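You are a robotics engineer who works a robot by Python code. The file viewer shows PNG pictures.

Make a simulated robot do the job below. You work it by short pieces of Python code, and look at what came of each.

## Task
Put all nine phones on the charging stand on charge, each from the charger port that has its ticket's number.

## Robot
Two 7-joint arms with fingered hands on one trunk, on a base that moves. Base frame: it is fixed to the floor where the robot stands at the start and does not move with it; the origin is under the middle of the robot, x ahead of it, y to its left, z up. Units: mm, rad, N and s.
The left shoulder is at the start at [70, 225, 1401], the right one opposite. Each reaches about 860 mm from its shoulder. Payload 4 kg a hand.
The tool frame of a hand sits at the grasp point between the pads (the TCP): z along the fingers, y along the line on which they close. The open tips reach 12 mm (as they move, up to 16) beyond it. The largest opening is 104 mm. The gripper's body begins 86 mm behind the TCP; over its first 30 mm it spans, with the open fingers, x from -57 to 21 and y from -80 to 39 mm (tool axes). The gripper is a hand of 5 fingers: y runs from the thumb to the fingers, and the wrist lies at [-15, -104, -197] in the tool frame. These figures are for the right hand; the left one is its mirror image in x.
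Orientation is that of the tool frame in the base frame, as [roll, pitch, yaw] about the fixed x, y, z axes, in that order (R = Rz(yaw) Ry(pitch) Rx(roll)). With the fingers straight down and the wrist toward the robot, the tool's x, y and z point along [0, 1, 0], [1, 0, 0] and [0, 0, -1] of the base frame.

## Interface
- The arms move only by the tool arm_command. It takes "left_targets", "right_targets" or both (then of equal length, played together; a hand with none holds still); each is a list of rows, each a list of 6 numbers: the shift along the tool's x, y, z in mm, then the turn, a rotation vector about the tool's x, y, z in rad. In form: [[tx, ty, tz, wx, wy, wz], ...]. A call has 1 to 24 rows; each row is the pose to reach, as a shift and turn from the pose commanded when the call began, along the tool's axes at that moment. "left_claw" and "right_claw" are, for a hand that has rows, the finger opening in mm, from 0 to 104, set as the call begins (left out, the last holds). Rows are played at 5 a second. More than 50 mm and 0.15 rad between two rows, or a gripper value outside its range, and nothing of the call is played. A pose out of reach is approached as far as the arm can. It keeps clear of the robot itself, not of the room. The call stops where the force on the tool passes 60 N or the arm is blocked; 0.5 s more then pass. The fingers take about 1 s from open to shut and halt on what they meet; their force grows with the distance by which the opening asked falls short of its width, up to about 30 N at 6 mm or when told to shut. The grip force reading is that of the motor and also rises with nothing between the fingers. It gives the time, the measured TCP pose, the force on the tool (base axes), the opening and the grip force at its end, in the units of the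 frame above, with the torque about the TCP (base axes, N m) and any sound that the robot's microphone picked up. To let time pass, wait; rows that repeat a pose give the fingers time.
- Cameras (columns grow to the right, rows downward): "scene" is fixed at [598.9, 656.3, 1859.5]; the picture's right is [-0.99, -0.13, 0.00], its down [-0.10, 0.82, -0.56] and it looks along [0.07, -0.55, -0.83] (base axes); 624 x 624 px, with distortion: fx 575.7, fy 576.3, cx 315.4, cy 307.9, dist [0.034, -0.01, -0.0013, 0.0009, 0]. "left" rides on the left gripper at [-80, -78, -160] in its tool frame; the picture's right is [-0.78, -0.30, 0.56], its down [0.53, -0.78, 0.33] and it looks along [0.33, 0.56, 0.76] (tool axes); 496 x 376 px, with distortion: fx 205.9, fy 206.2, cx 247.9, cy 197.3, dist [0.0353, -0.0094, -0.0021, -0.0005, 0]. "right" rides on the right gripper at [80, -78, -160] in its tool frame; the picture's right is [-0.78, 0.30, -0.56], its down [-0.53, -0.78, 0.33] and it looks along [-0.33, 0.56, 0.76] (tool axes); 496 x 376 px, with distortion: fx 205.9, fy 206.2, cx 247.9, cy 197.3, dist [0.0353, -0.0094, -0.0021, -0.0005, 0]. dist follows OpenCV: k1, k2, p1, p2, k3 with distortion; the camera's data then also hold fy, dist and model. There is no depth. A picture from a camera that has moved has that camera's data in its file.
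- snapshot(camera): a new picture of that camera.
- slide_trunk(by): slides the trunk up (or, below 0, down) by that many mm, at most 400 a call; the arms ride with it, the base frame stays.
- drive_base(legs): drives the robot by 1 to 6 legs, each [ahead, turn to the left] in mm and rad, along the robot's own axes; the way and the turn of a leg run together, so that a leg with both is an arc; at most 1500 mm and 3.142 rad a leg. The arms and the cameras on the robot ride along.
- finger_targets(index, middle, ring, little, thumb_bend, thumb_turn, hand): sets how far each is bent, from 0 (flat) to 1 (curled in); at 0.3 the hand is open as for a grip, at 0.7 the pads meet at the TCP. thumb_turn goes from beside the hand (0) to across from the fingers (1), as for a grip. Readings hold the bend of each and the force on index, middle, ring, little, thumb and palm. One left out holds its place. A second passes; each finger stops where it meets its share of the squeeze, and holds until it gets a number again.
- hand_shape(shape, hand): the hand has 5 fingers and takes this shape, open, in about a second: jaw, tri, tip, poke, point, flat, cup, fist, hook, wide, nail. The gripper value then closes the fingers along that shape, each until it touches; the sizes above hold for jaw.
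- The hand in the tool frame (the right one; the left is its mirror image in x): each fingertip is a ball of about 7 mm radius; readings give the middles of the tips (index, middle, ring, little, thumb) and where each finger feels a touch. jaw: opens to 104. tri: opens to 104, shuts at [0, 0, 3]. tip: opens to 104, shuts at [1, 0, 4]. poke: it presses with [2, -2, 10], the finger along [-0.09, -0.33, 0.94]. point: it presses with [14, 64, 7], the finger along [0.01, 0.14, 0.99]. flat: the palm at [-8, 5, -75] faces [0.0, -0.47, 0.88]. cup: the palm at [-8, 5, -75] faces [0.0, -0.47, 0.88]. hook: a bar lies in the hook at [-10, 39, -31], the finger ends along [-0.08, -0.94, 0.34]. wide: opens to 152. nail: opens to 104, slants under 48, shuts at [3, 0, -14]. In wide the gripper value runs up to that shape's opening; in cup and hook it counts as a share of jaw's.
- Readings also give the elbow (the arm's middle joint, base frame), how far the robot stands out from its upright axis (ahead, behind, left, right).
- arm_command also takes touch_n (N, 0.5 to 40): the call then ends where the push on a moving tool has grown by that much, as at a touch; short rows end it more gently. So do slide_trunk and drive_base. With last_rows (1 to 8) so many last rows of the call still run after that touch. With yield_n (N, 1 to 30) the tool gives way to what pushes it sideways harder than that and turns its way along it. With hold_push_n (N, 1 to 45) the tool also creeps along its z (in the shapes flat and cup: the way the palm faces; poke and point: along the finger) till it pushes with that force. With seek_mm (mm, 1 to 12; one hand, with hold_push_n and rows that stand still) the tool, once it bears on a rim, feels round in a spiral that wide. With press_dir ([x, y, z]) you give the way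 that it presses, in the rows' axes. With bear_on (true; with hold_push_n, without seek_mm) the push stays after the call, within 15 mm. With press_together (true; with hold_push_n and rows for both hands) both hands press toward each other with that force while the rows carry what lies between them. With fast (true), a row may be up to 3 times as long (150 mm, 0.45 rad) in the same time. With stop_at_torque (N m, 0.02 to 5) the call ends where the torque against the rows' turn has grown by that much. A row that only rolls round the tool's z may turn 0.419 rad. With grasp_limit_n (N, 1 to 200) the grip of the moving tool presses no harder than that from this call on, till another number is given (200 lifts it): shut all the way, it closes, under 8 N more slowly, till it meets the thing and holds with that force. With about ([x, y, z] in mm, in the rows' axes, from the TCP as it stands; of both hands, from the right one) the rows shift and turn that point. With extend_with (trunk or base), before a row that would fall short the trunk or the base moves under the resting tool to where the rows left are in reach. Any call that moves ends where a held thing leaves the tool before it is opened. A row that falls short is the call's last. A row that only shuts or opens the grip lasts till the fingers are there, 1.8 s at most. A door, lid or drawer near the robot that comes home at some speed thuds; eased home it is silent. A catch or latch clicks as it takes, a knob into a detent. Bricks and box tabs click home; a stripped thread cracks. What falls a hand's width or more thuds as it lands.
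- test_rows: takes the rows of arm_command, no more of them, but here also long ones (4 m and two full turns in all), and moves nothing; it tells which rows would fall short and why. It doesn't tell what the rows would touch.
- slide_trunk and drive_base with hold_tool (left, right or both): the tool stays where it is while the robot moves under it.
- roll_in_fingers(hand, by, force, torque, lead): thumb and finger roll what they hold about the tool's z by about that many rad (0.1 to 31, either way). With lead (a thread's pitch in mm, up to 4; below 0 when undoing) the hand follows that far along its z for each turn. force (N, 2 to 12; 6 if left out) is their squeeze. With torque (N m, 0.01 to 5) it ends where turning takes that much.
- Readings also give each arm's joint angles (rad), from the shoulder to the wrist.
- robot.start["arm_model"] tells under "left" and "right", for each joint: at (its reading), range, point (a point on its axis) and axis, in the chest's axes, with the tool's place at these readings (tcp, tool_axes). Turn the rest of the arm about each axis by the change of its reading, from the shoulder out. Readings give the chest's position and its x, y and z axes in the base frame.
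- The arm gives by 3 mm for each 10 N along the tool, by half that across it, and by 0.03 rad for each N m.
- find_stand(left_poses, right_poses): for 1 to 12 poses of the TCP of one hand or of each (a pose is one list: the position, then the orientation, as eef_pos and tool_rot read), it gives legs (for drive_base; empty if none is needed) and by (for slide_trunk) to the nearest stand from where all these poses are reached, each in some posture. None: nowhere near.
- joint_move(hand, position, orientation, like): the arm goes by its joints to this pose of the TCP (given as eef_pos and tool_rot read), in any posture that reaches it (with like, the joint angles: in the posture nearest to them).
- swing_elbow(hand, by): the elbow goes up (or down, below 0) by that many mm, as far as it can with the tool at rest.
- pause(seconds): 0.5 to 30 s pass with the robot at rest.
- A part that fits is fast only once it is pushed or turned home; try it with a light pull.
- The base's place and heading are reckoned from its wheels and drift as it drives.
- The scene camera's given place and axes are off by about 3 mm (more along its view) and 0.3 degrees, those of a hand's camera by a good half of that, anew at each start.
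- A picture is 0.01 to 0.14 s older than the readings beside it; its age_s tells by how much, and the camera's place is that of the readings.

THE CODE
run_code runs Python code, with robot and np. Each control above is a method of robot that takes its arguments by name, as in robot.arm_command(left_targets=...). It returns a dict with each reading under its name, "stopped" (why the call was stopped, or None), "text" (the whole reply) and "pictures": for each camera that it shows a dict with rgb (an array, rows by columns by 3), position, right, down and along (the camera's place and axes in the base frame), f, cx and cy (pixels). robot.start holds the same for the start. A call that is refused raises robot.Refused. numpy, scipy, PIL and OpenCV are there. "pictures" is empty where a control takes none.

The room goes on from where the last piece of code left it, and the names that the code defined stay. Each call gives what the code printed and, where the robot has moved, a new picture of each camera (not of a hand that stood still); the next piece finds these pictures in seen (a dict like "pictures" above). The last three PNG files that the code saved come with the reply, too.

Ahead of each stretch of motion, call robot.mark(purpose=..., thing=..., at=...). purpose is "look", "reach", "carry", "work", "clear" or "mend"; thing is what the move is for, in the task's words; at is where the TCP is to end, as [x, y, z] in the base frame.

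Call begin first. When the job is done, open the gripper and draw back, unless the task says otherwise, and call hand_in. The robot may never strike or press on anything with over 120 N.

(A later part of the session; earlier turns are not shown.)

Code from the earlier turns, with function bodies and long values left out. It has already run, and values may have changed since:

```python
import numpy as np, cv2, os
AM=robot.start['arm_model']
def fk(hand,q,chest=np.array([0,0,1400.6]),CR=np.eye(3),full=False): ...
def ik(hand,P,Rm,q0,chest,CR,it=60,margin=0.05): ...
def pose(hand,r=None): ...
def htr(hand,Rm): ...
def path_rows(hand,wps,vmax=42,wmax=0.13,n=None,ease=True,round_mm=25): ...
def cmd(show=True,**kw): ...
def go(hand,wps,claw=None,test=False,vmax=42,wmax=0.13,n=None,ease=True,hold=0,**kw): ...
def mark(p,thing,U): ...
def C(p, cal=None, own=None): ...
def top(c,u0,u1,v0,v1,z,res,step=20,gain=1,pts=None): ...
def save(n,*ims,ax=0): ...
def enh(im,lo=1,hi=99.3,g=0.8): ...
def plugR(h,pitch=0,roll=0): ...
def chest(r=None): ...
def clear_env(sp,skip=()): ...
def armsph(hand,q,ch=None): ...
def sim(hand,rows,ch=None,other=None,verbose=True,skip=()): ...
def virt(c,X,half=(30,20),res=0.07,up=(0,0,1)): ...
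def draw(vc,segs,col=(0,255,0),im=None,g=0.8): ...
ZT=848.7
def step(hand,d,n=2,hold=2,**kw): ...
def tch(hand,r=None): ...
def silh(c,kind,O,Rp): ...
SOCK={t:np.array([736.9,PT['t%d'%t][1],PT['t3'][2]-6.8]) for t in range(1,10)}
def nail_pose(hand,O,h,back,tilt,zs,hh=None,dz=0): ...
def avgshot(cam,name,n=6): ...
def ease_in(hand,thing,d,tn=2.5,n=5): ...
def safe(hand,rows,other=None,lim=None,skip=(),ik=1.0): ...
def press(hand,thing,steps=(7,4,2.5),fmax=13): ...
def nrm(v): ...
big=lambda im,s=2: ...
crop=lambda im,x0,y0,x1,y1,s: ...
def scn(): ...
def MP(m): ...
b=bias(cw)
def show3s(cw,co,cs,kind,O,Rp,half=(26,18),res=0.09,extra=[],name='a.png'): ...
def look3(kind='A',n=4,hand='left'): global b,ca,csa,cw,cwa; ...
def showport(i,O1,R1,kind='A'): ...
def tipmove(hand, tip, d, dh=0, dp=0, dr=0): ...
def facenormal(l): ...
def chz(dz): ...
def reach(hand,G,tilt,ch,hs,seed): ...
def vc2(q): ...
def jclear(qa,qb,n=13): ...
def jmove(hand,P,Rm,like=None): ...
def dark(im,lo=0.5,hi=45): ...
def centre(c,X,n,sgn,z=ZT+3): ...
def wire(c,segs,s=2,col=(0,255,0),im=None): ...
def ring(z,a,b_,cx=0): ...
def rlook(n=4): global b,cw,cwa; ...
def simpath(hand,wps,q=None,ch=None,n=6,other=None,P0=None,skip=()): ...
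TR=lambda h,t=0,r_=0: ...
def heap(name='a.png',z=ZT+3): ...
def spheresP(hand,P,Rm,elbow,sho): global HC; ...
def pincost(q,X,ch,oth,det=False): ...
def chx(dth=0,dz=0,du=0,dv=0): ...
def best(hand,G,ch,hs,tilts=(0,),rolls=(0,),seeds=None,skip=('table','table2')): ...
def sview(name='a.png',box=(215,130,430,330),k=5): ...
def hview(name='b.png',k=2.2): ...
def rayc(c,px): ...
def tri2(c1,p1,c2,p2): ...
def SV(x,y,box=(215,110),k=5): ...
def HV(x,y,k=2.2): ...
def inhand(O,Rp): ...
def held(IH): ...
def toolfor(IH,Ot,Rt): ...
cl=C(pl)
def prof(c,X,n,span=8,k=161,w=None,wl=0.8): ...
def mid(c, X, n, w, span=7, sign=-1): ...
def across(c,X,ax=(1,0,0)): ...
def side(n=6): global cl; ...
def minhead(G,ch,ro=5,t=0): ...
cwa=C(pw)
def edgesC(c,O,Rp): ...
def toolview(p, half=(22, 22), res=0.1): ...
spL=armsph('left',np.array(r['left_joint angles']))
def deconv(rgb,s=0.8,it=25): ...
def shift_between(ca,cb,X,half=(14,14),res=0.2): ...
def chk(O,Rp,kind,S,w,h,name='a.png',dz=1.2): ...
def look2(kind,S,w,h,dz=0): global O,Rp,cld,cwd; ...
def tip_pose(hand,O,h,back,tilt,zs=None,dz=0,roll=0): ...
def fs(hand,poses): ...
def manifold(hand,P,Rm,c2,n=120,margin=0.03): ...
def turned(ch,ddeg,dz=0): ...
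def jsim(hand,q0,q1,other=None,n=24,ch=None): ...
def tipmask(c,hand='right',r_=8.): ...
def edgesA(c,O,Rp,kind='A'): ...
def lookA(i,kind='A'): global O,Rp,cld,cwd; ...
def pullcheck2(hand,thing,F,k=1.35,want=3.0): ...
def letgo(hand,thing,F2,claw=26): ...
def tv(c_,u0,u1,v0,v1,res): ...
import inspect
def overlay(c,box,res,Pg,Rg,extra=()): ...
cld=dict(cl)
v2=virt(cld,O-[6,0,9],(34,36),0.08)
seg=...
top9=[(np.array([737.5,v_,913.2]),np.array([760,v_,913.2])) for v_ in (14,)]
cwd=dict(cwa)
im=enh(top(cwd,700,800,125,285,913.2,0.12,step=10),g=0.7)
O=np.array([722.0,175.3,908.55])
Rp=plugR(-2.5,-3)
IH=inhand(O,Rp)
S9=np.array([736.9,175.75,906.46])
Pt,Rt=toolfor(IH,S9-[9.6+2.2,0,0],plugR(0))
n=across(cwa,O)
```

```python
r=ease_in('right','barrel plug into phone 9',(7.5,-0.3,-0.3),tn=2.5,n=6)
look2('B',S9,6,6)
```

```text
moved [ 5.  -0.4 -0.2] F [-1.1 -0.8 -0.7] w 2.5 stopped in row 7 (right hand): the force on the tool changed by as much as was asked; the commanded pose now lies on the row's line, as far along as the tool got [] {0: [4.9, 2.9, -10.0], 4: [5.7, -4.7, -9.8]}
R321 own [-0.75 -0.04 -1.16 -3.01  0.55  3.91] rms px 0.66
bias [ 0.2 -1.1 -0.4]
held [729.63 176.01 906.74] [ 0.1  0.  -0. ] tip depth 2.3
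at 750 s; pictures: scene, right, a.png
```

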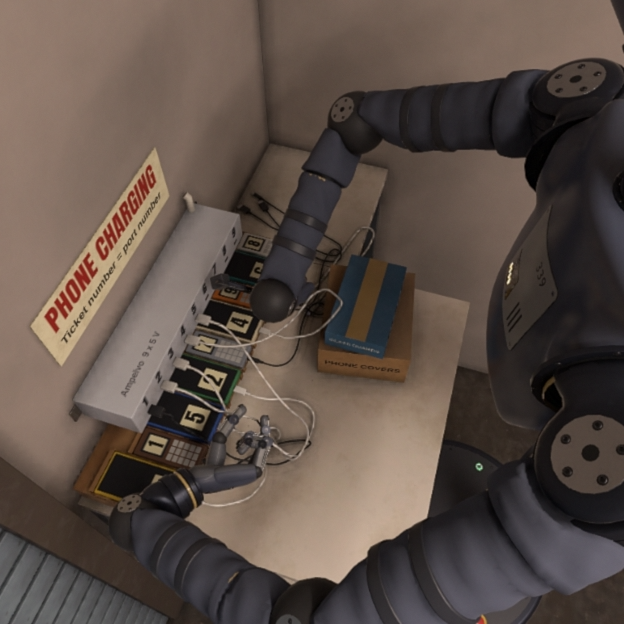

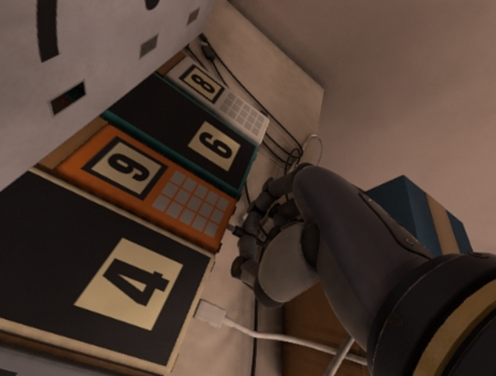

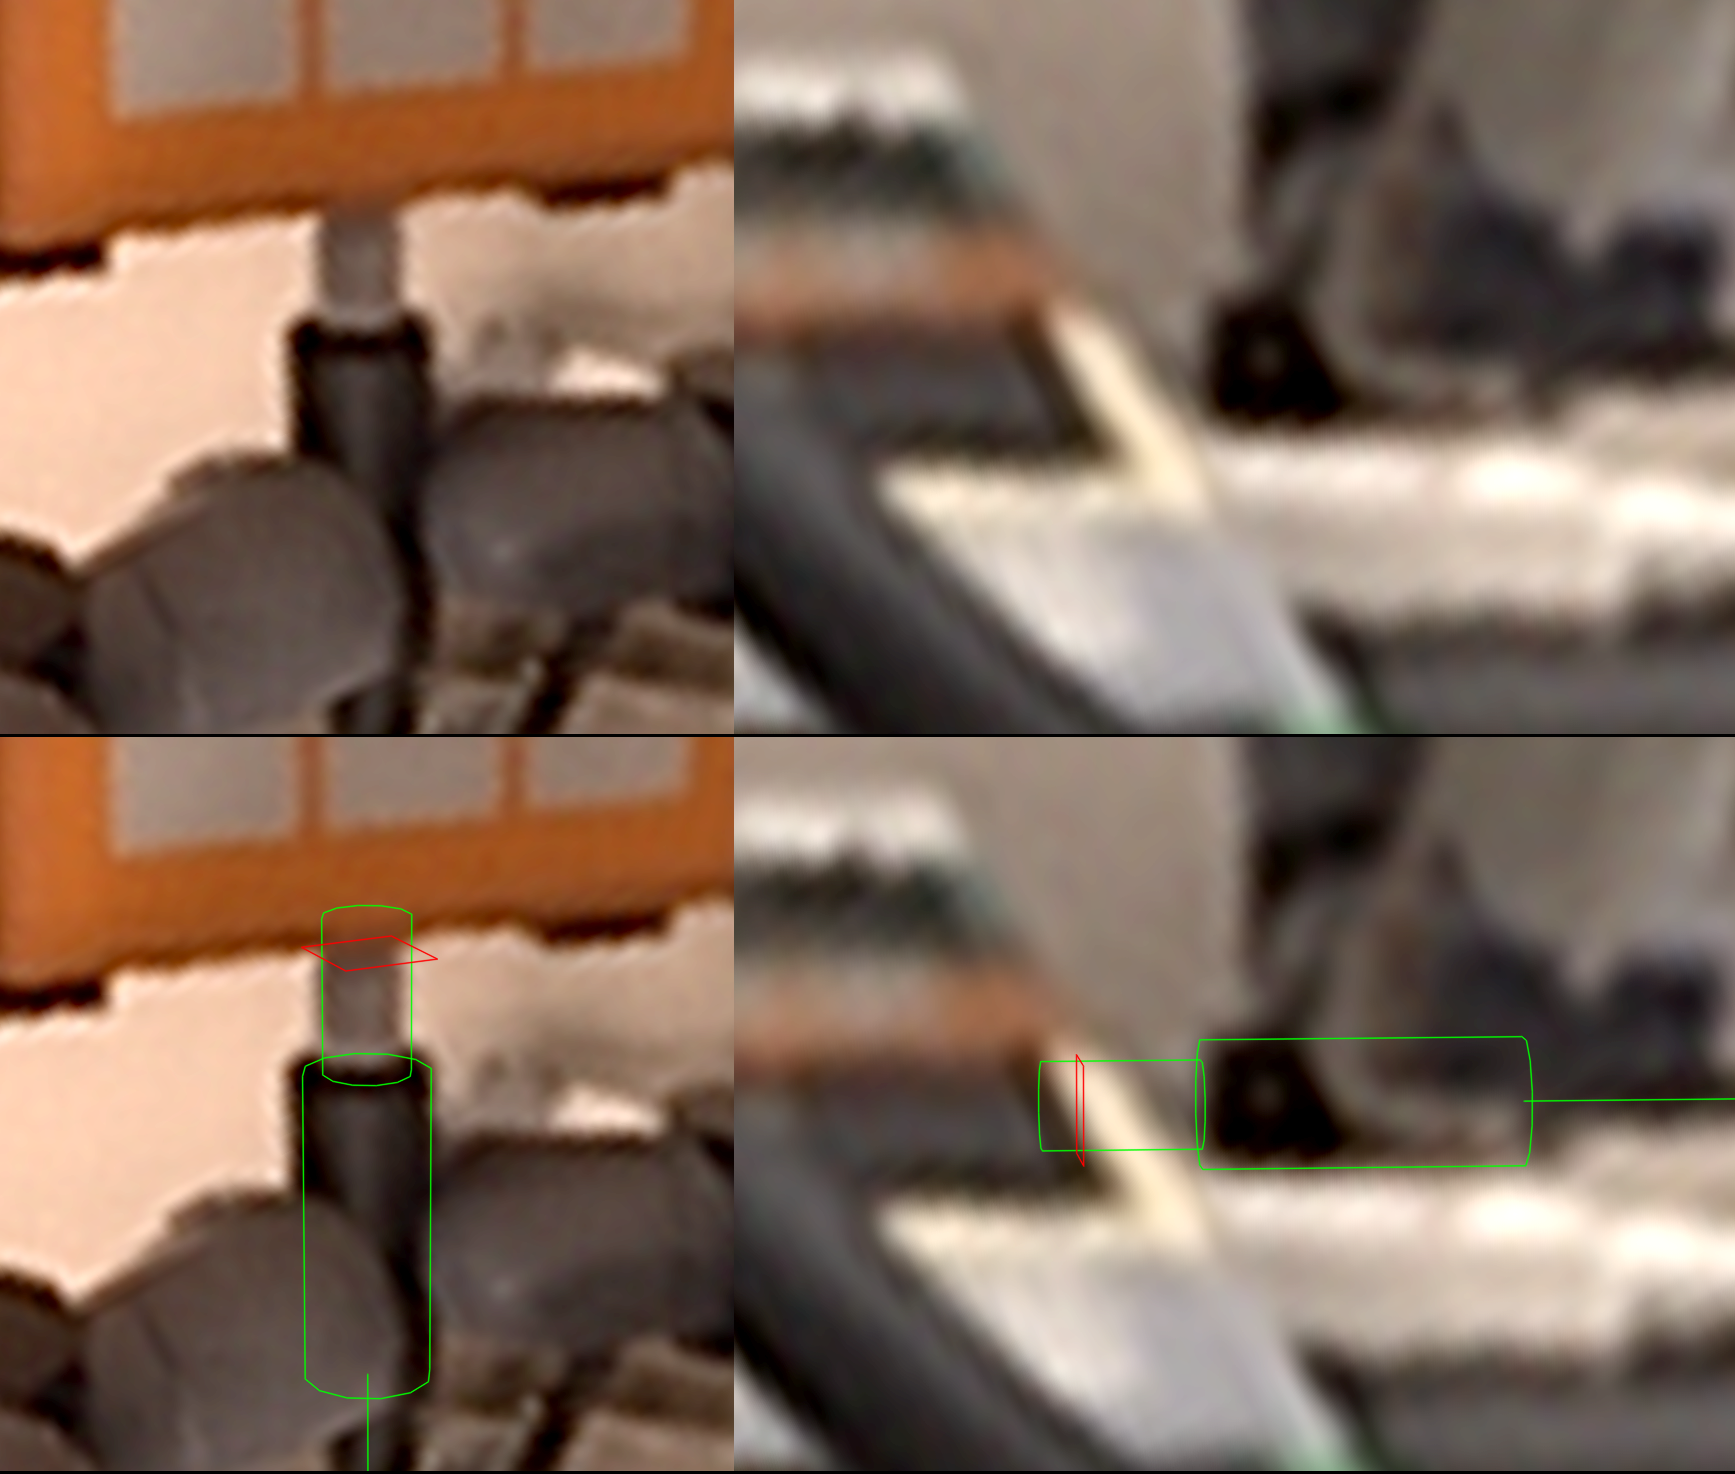

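```python
mark('work','press home barrel plug in phone 9',pose('right')[0]+[7,0,0])
r,F,heard=step('right',[3.0,0,-0.3],n=3,hold=3,grasp_limit_n=18,right_claw=0.)
look2('B',S9,6,6)
```

```text
P [718.1 175.  896.8] F [-3.2 -0.8  0.4] w 1.7 ff 16.8 touch [1.0, 2.8, -9.4] [1.5, -4.2, -9.3] [] None
R322 own [-0.72 -0.26 -0.4  -2.27  1.09  4.26] rms px 0.72
bias [ 0.6  0.2 -0.9]
held [732.25 176.18 906.64] [ 0.2  0.  -0.1] tip depth 5.0
at 752 s; pictures: scene, a.png
```

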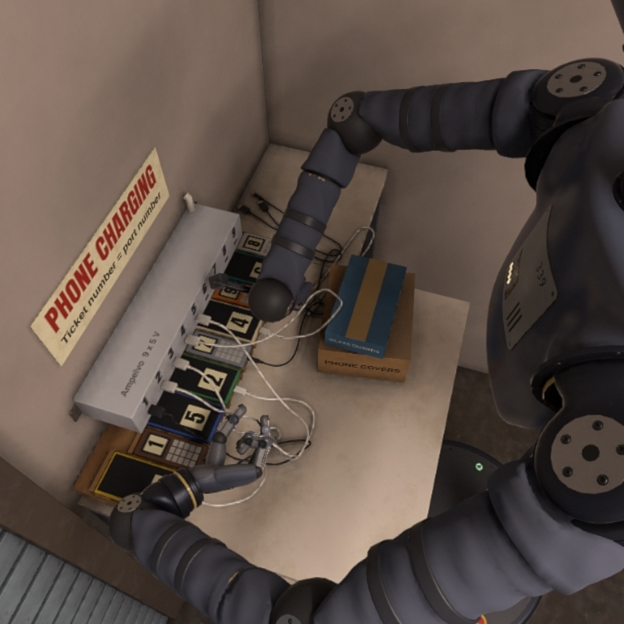

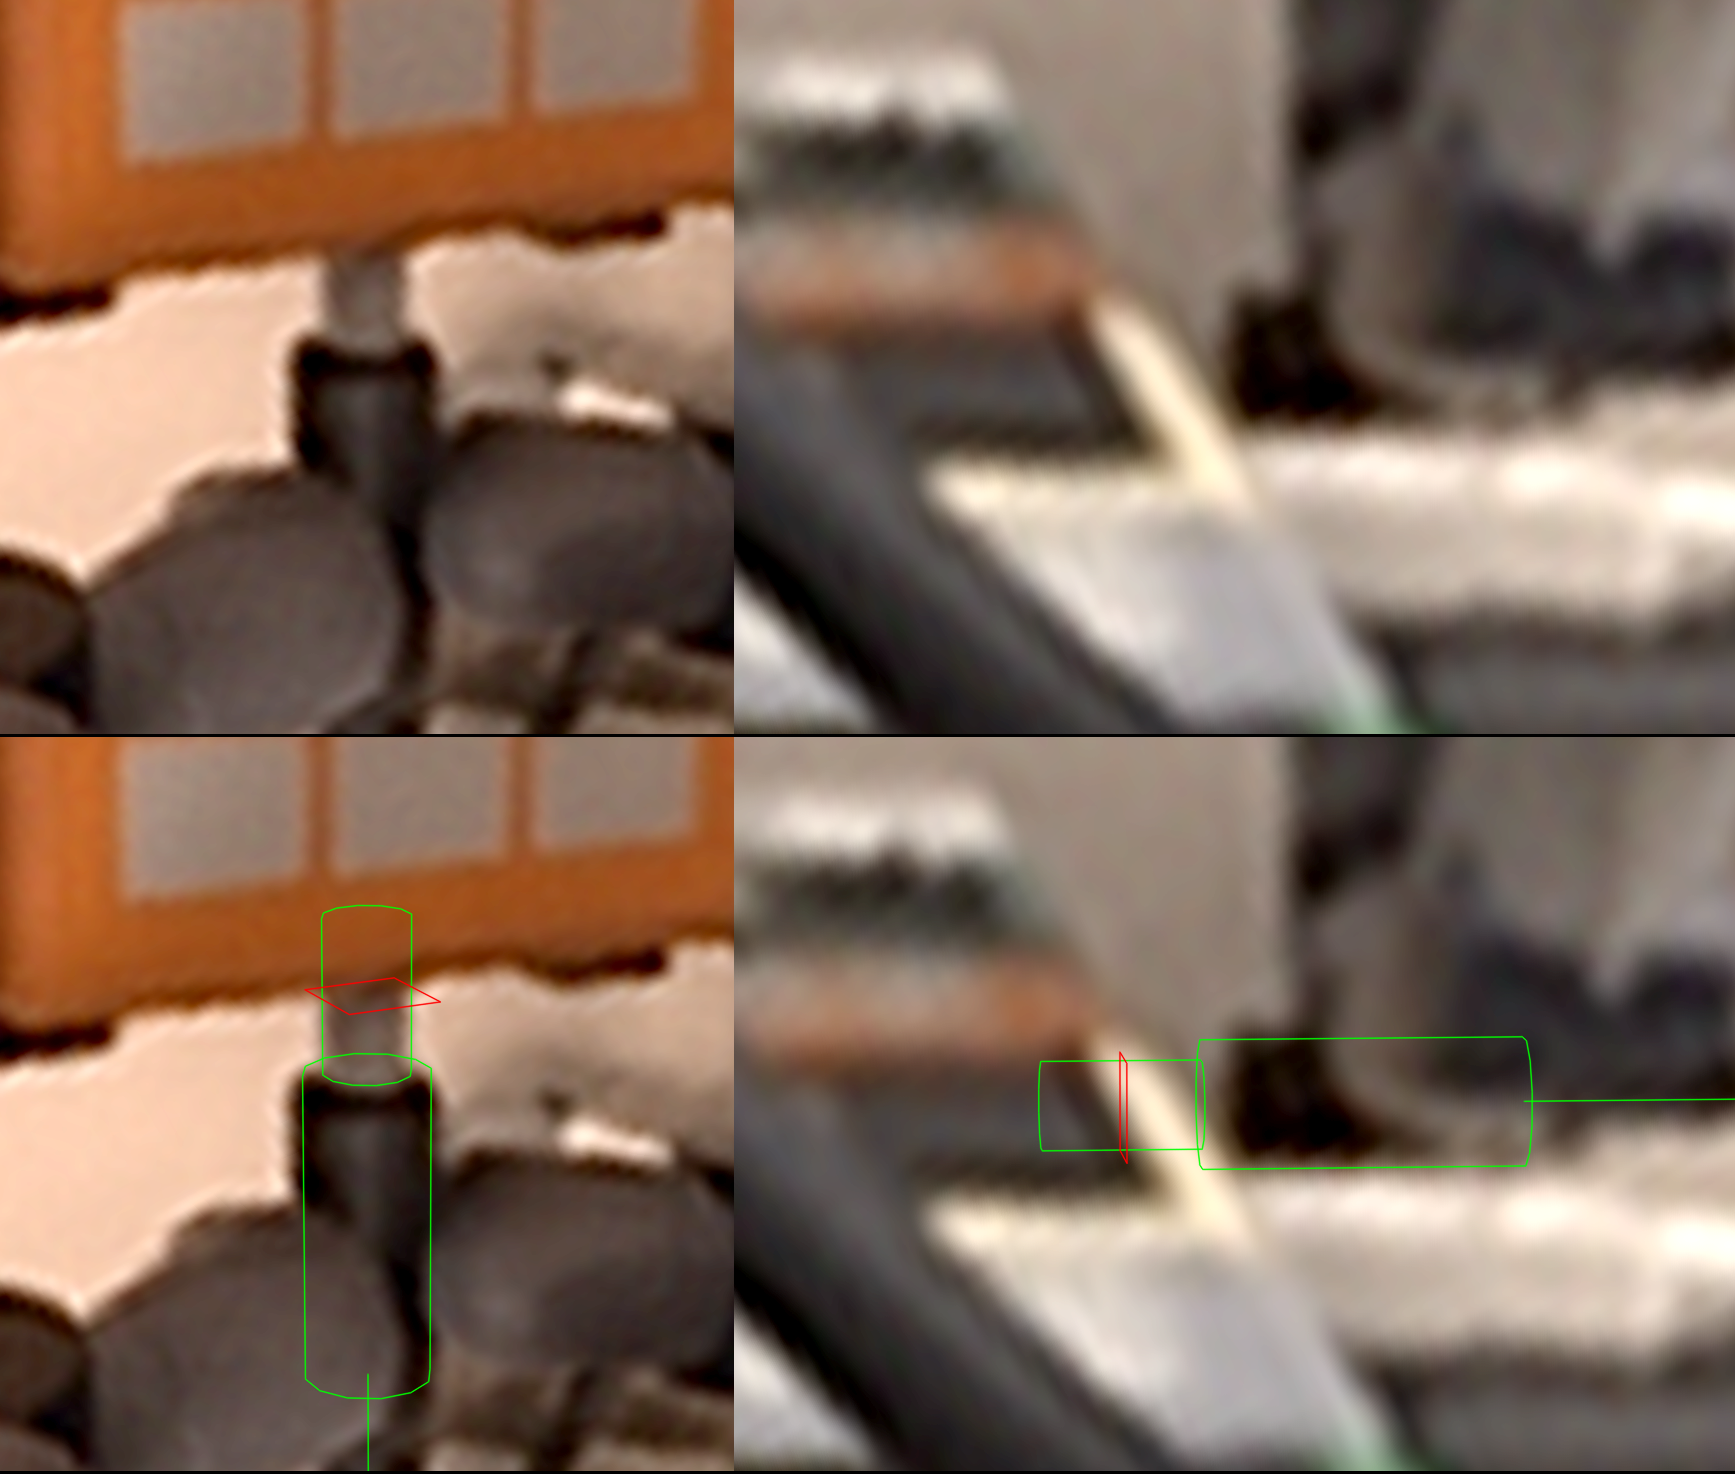

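```python
r,F,heard=step('right',[3.5,-0.3,-0.3],n=3,hold=2)
if not heard and abs(F[2])<3 and abs(F[1])<3 and r['right_width']>1: F,heard=press('right','barrel plug in phone 9',steps=(3,2.5,2,1.5),fmax=14)
if heard: F2,h2=pullcheck2('right','barrel plug in phone 9',F)
look2('B',S9,6,6)
```

```text
P [720.  173.8 896.6] F [-6.3 -0.   0.5] w 1.6 ff 16.6 touch [0.6, 1.9, -9.0] [0.6, -4.4, -10.4] [] None
 P [719.8 172.6 896.2] F [-7.9 -1.7  1.6] w 1.5 ff 17.5 touch [1.6, 2.5, -10.9] [-0.3, -4.7, -10.3] [] None
 P [722.1 173.6 896.9] F [-10.5  -1.9   1. ] w 1.6 ff 17.6 touch [2.0, 3.1, -10.2] [-0.1, -5.1, -10.0] [] None
 P [725.2 173.3 897. ] F [-8.  -0.8  1. ] w 2.1 ff 17.9 touch [1.5, 3.3, -9.5] [0.6, -5.1, -11.4] ['heard: snap'] None
 P [723.3 174.2 896.1] F [2.  0.7 0.6] w 2.2 ff 17.3 touch [1.4, 2.8, -9.8] [2.3, -5.0, -10.1] [] None
R323 own [-0.11 -0.57 -0.97 -4.53  0.47  4.1 ] rms px 0.26
bias [ 0.  -0.6 -1.6]
held [737.92 176.17 906.62] [0.2 0.1 0. ] tip depth 10.6
at 757 s; pictures: scene, right, a.png
```

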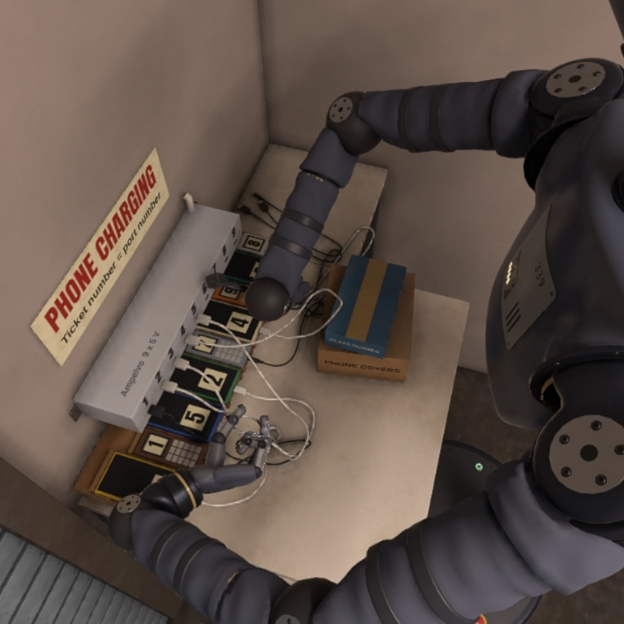

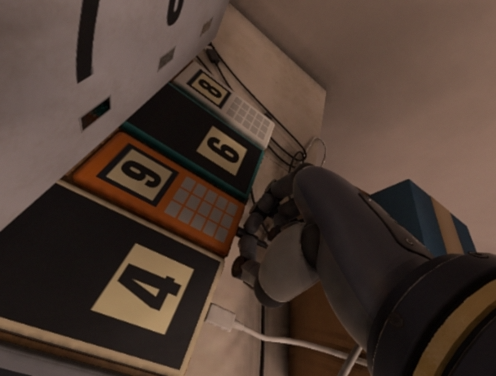

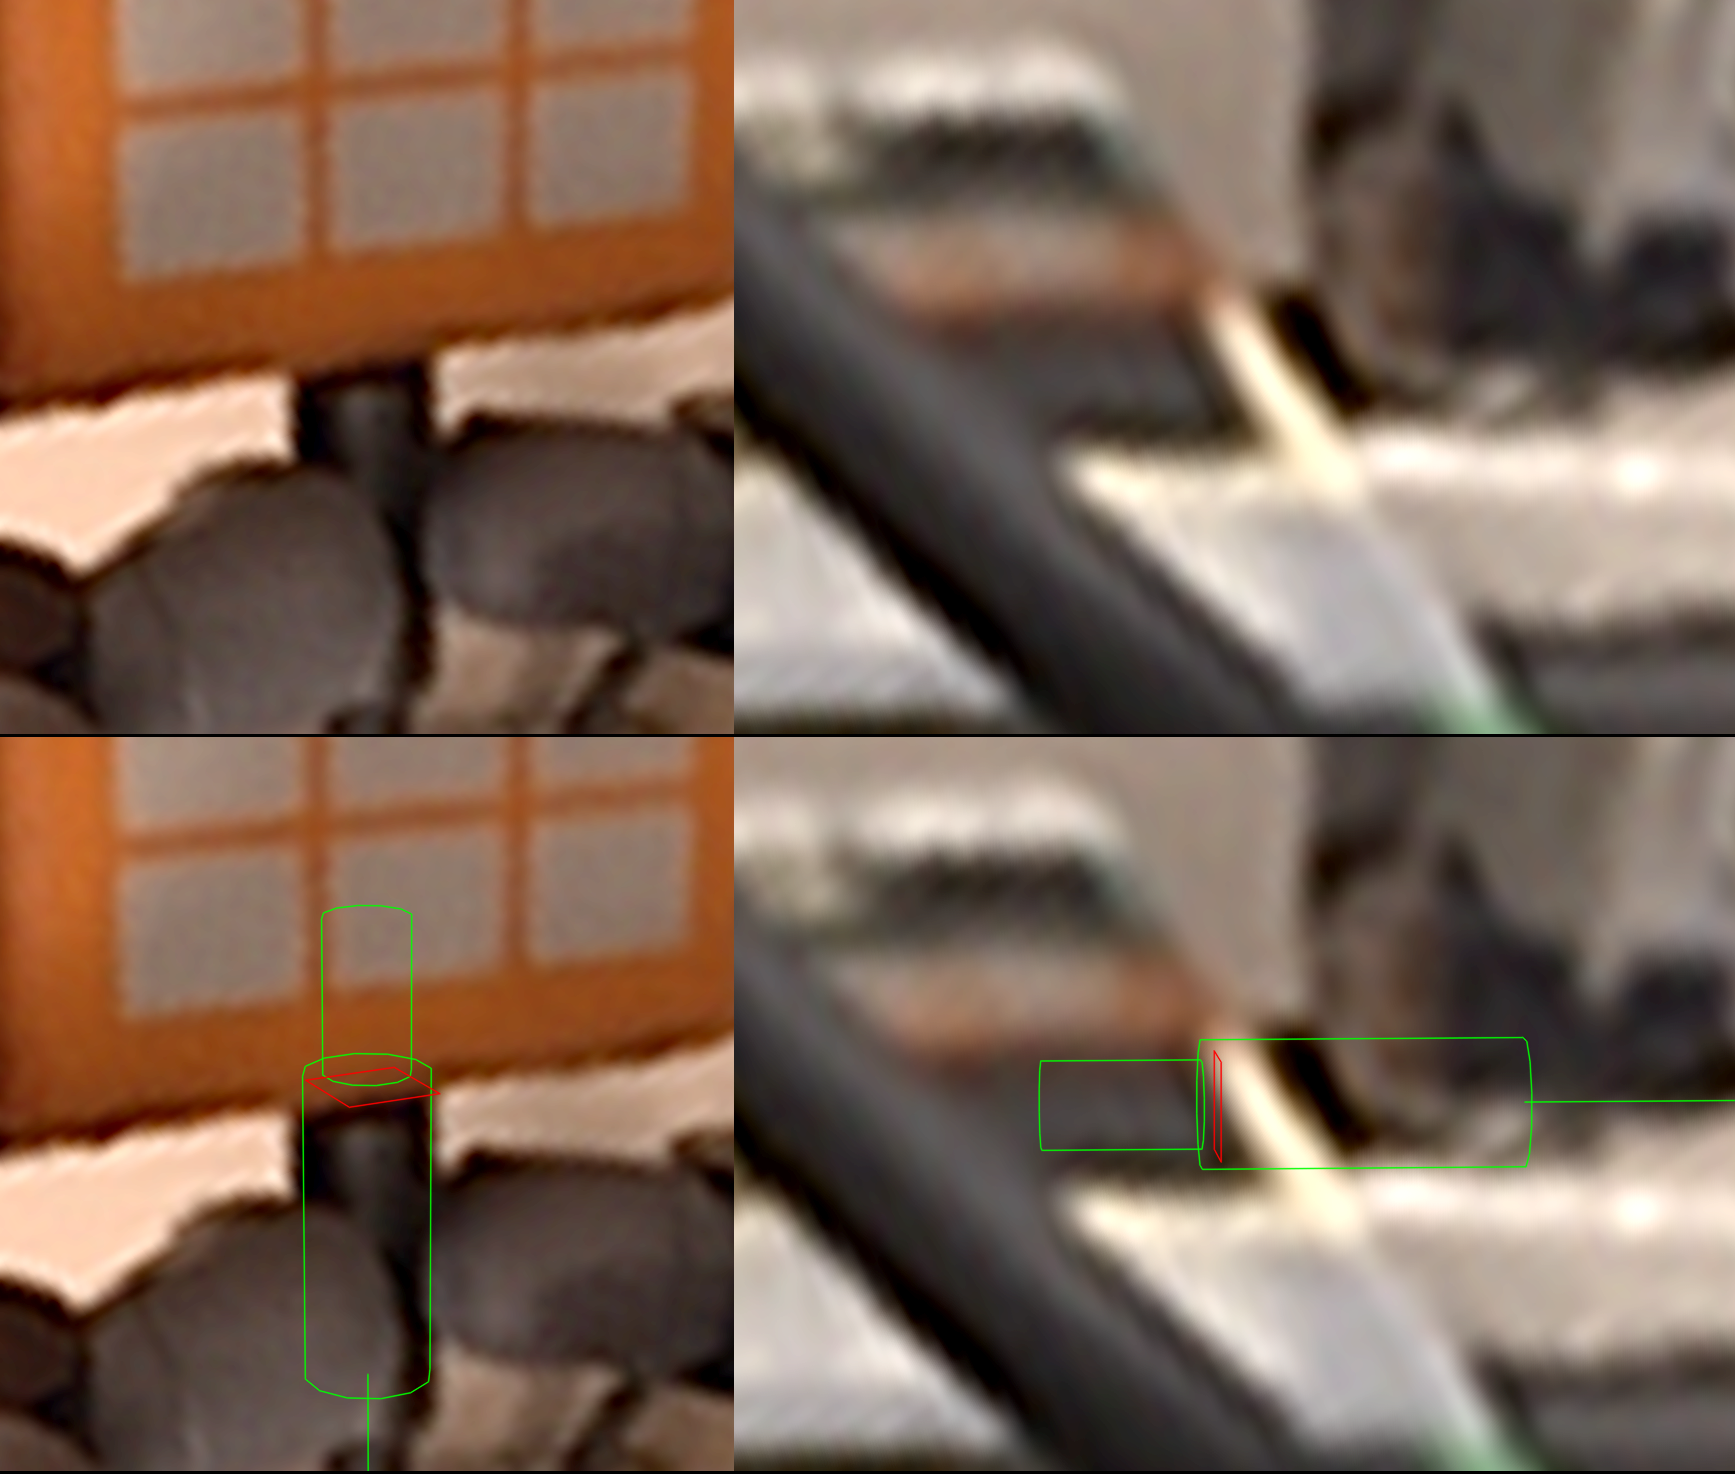

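```python
letgo('right','barrel plug in phone 9',F2,claw=22)
wps=[((712,140,960),TR(0,4)),((715,40,975),TR(-10,2)),((720,-40,965),TR(-25,0))]
rows=safe('right',path_rows('right',wps),spL); mark('reach','next cable on the side table',wps[-1][0])
r=cmd(right_targets=rows)
rlook(6); cs=scn(); hview('a.png'); sview('c.png',box=(220,140,410,400),k=4)
save('b.png',enh(top(cwa,570,935,-260,220,ZT+2,0.42,step=50),g=0.7))
```

```text
let go [712.1 173.9 931.8] 21.8 None []
right 7 rows; q [ 1.28  0.93 -1.91  1.55 -1.94  1.63 -0.25] {'stand': (41.7, 0), 'ikerr': (-0.0, 6)}
t 761.0 stopped None
  right P [720.8 -40.5 963.7] h/t/r [-25.2  -0.2   0.1] F [ 0.3 -0.5  0. ] w 21.8 g 0.1 tips [2.4, 18.7, -13.2] [2.0, -19.0, -15.2] ff [0.0, 0.1, 0.1, 0.0, 0.0, 0.1] elb [ 563. -117. 1330.] q [ 1.26  0.94 -1.89  1.54 -1.95  1.63 -0.26]
  >> right joints allow a turn about the tool's z of: [3.491, -2.269]
R324 own [-1.73 -0.42  0.16  0.48 -0.64  0.32] rms px 2.06
bias [-1.   1.   1.1]
at 761 s; pictures: scene, right, a.png, c.png, b.png
```

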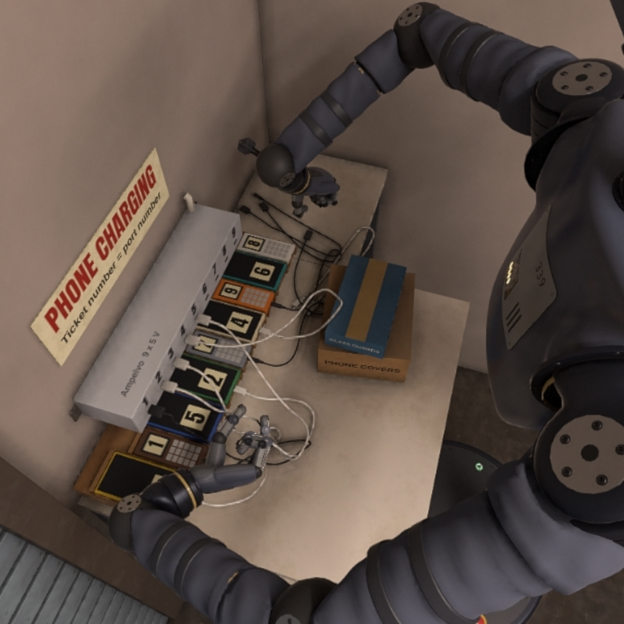

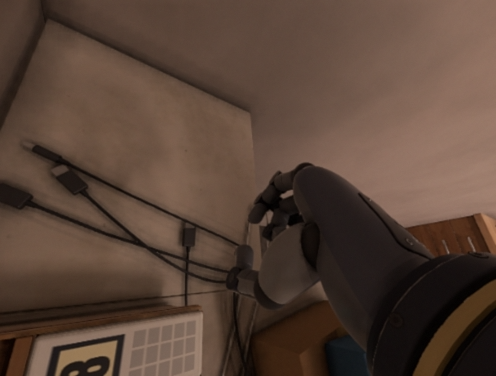

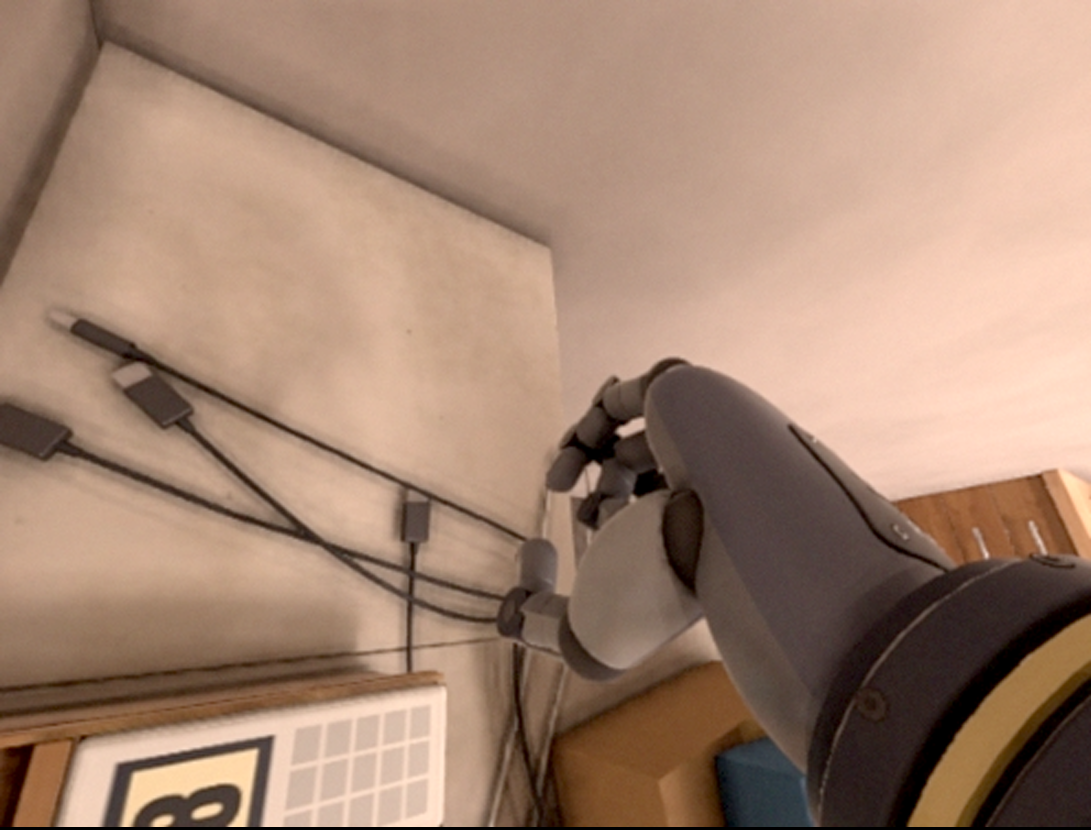

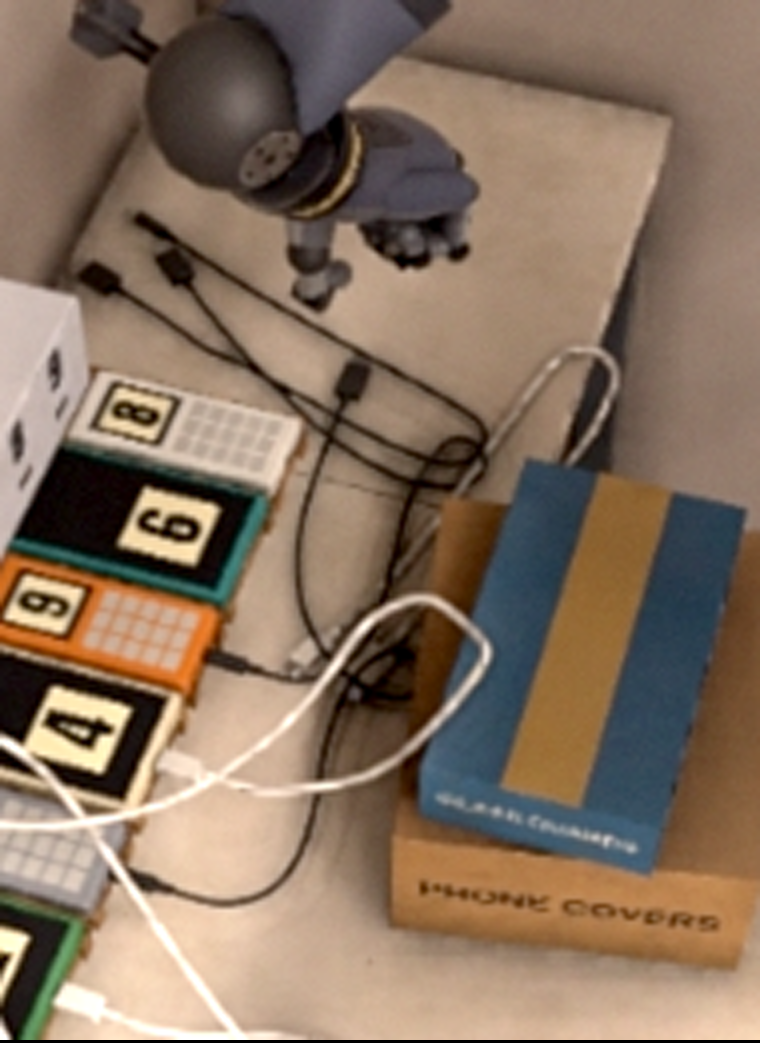

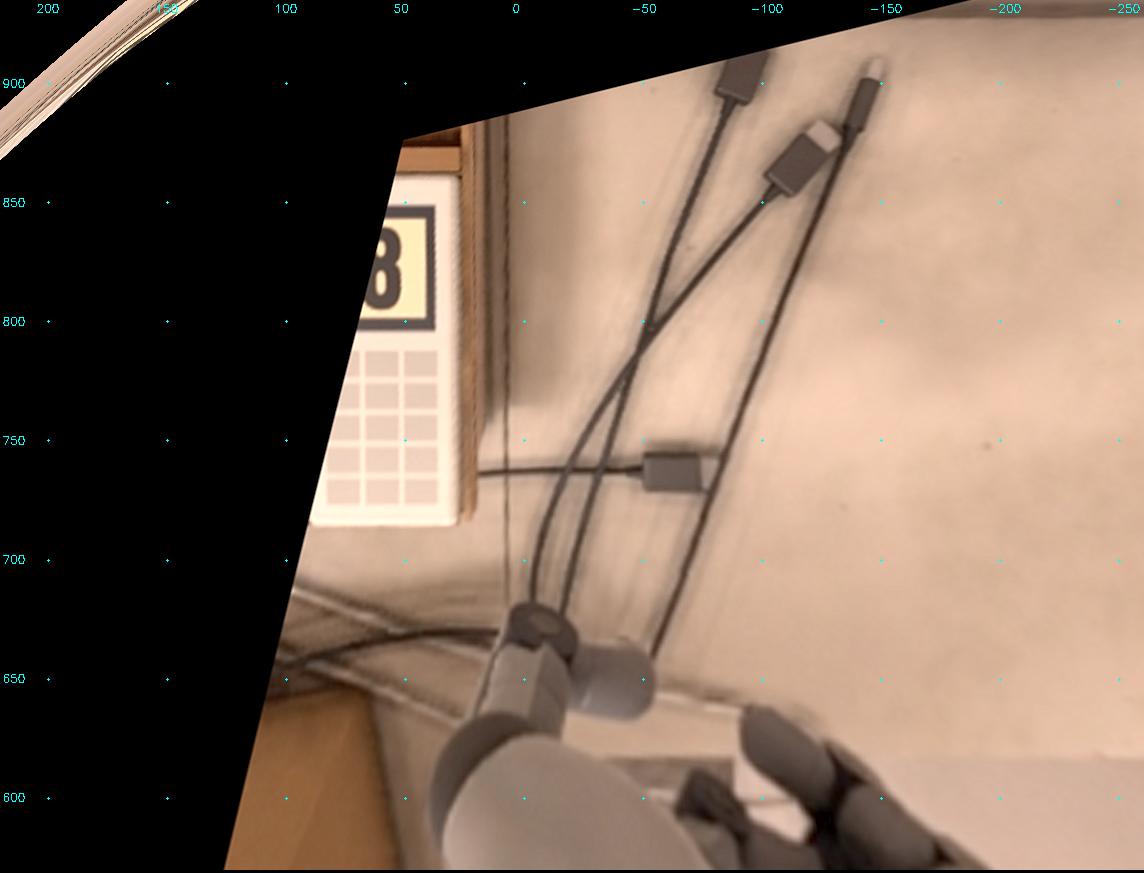

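```python
p=avgshot('scene','Sa',24); p['pre']=True; csa=C(p); csa['rgb']=deconv(csa['rgb'],0.6,12)
save('a.png',enh(top(csa,580,780,-150,200,ZT+2,0.25,step=20),g=0.7))
rlook(16); cwd=dict(cwa); cwd['rgb']=deconv(cwa['rgb'],0.6,10)
save('b.png',enh(top(cwd,640,930,-170,60,ZT+2,0.22,step=20),g=0.6))
```

```text
R326 own [-1.7  -0.43  0.17  0.49 -0.64  0.32] rms px 2.05
bias [-0.9  1.   1. ]
at 761 s; pictures: a.png, b.png
```

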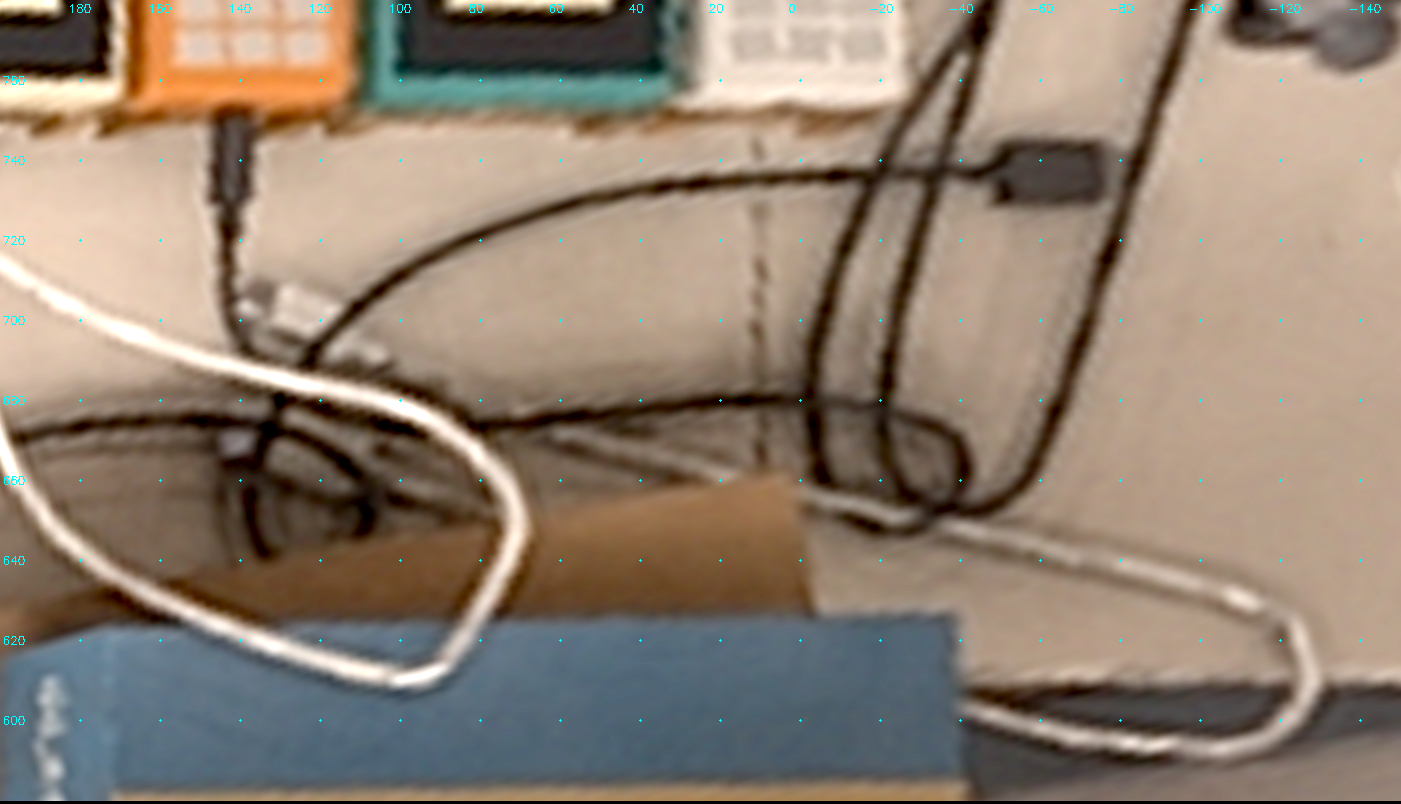

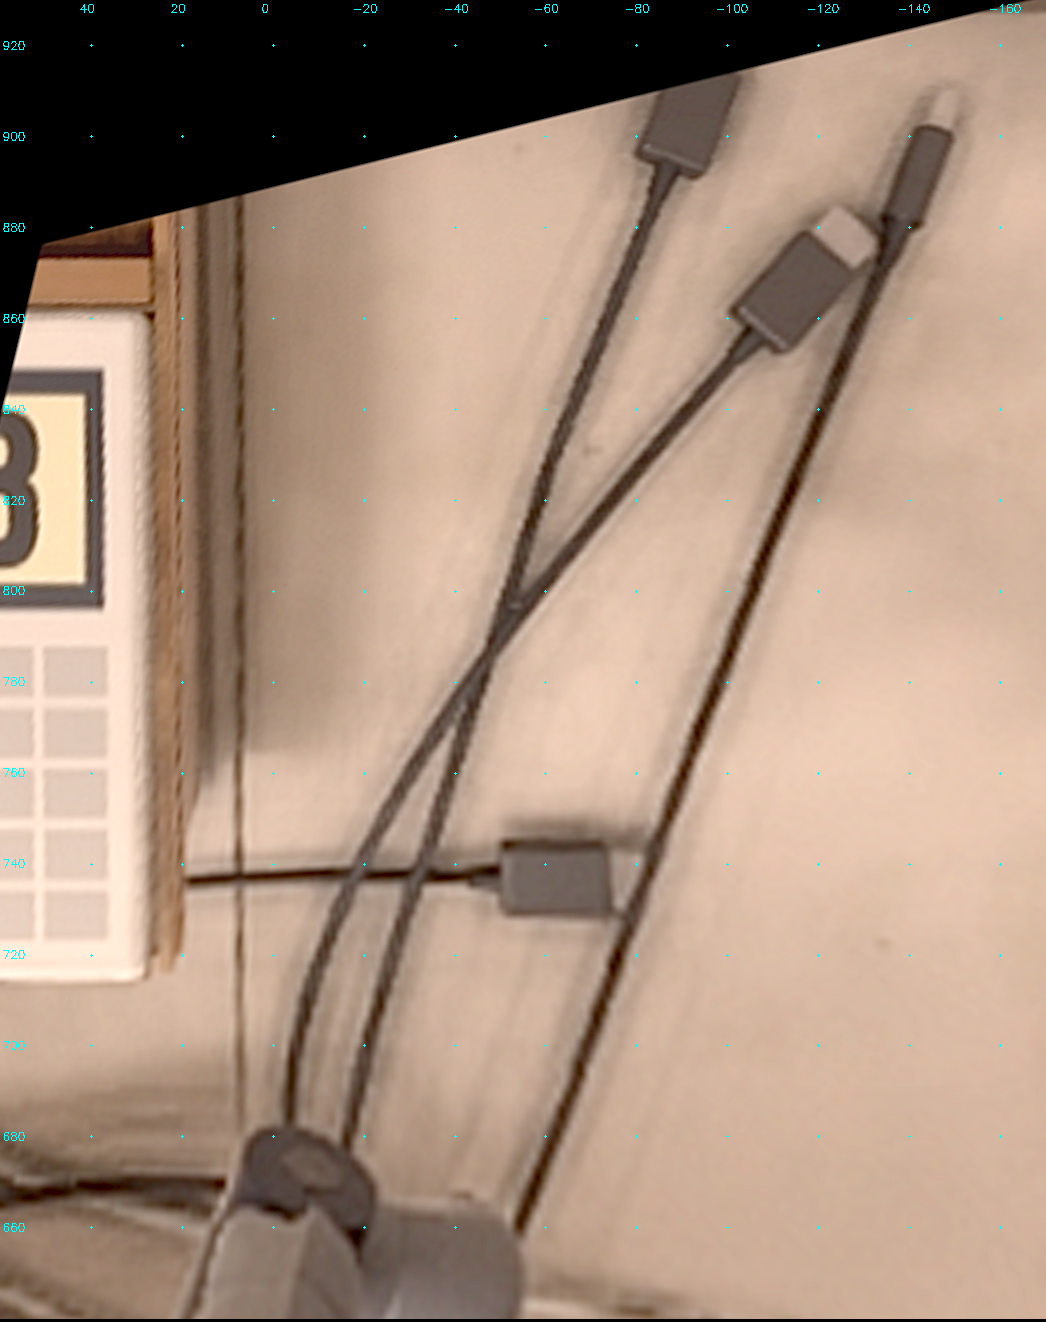

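```python
Oa=np.array([617,-125.5,ZT+2]); Ph,Rh=nail_pose('right',Oa,22,0,0,ZT,dz=20); print(Ph)
wps=[((670,-95,930),TR(0,0)),(Ph+[0,0,18],Rh),(Ph,Rh)]
rows=path_rows('right',wps); q,w=sim('right',rows,other=spL); print(robot.test_rows(right_targets=rows)['text'][:200])
ch=chest()
for P_,h_ in [((617,-125,843),22),((630,-140,1000),20),((650,-160,1160),15),((720,-230,1160),5),((800,-235,1130),0),((760,-235,1020),0),((690,-235,930),0),((620,-235,850),0)]:
    q,e=ik('right',np.array(P_,float),TR(h_,0),q,*ch); d=clear_env(armsph('right',q,ch)); print(P_,q.round(2),round(e,1),fk('right',q,*ch,True)[2][3].round(0),{k:round(v) for k,v in d.items() if v<60})
```

```text
[ 616.56 -127.08  862.8 ]
right 9 rows; q [ 1.06  1.2  -2.2   1.77 -2.75  1.13 -0.47] {'table2': (18.8, 8), 'ikerr': (-0.0, 8)}
every row is in reach
right fingertips at the last pose, as now bent (base frame): [[589.0, -259.0, 877.0], [573.0, -238.0, 911.0], [556.0, -239.0, 920.0], [545.0, -240.0, 926.0], [580.0, -222.0, 878.
(617, -125, 843) [ 1.02  1.15 -2.2   1.71 -2.76  1.1  -0.43] 0.0 [ 490. -168. 1310.] {'table2': -1}
(630, -140, 1000) [ 1.39  1.54 -2.13  2.09 -2.58  1.33 -0.84] 0.1 [ 399. -216. 1384.] {'wallR': 60}
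(650, -160, 1160) [ 1.69  1.72 -1.83  2.19 -2.27  1.69 -1.23] 0.1 [ 344. -223. 1391.] {'wallR': 53}
(720, -230, 1160) [ 1.7   1.55 -1.84  1.77 -2.21  1.63 -1.28] 0.2 [ 401. -216. 1398.] {'wallR': 49}
(800, -235, 1130) [ 1.64  1.26 -1.89  1.39 -2.13  1.52 -1.23] 0.0 [ 488. -184. 1401.] {'wall': 22, 'wallR': 43}
(760, -235, 1020) [ 1.43  1.27 -1.98  1.42 -2.17  1.3  -1.03] 0.0 [ 484. -185. 1376.] {'wallR': 43}
(690, -235, 930) [ 1.24  1.28 -2.07  1.48 -2.28  1.12 -0.78] 0.0 [ 472. -189. 1355.] {'wallR': 43}
(620, -235, 850) [ 1.04  1.22 -2.16  1.45 -2.42  0.96 -0.51] 0.0 [ 474. -181. 1325.] {'table2': 6, 'wallR': 43}
at 761 s; pictures: scene
```

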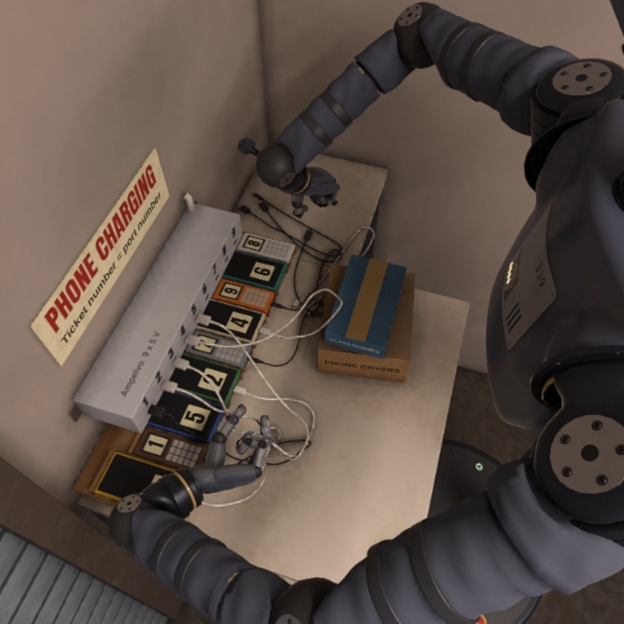

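```python
print(AM['right']['range'])
Ph,Rh=nail_pose('right',Oa,18,0,0,ZT,dz=18)
wps=[((670,-95,930),TR(-2,0)),(Ph+[0,0,18],Rh),(Ph,Rh)]
rows=safe('right',path_rows('right',wps),spL); mark('reach','white cable for phone 6',Ph)
r=cmd(right_targets=rows,right_claw=22.)
rlook(10); cwd=dict(cwa); cwd['rgb']=deconv(cwa['rgb'],0.6,8); hview('a.png')
P,Rm=pose('right')
save('b.png',overlay(cwd,(570,720,-160,30),0.18,P-b-[0,0,18],Rm))
```

```text
[[-1.15192, 2.96706], [-0.40143, 2.56563], [-2.56563, 2.56563], [0.03491, 2.51327], [-2.86234, 2.86234], [-2.00713, 2.00713], [-3.00197, 3.00197]]
right 8 rows; q [ 1.05  1.18 -2.18  1.76 -2.7   1.15 -0.44] {'table2': (16.8, 7), 'ikerr': (-0.0, 7)}
t 763.1 stopped None
  right P [ 616.4 -128.8  860.6] h/t/r [18.   0.1 -0. ] F [ 0.   0.3 -0.1] w 21.8 g 0.1 tips [2.4, 18.7, -13.2] [2.0, -19.0, -15.2] ff [0.0, 0.0, 0.1, 0.0, 0.1, 0.0] elb [ 487. -173. 1318.] q [ 1.04  1.18 -2.18  1.75 -2.7   1.14 -0.44]
  >> right joints allow a turn about the tool's z of: [4.538, -0.175]
bias [ 0.2 -0.2 -1. ]
0 [ 624.3 -145.6  856.8] [ 631.  -166.6  861.8]
4 [ 612.3 -109.9  858.8] [605.5 -89.  863.8]
1 [ 607.6 -127.9  891.1]
2 [ 590.5 -129.3  900. ]
3 [ 579.1 -132.3  905.7]
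at 763 s; pictures: scene, right, a.png, b.png
```

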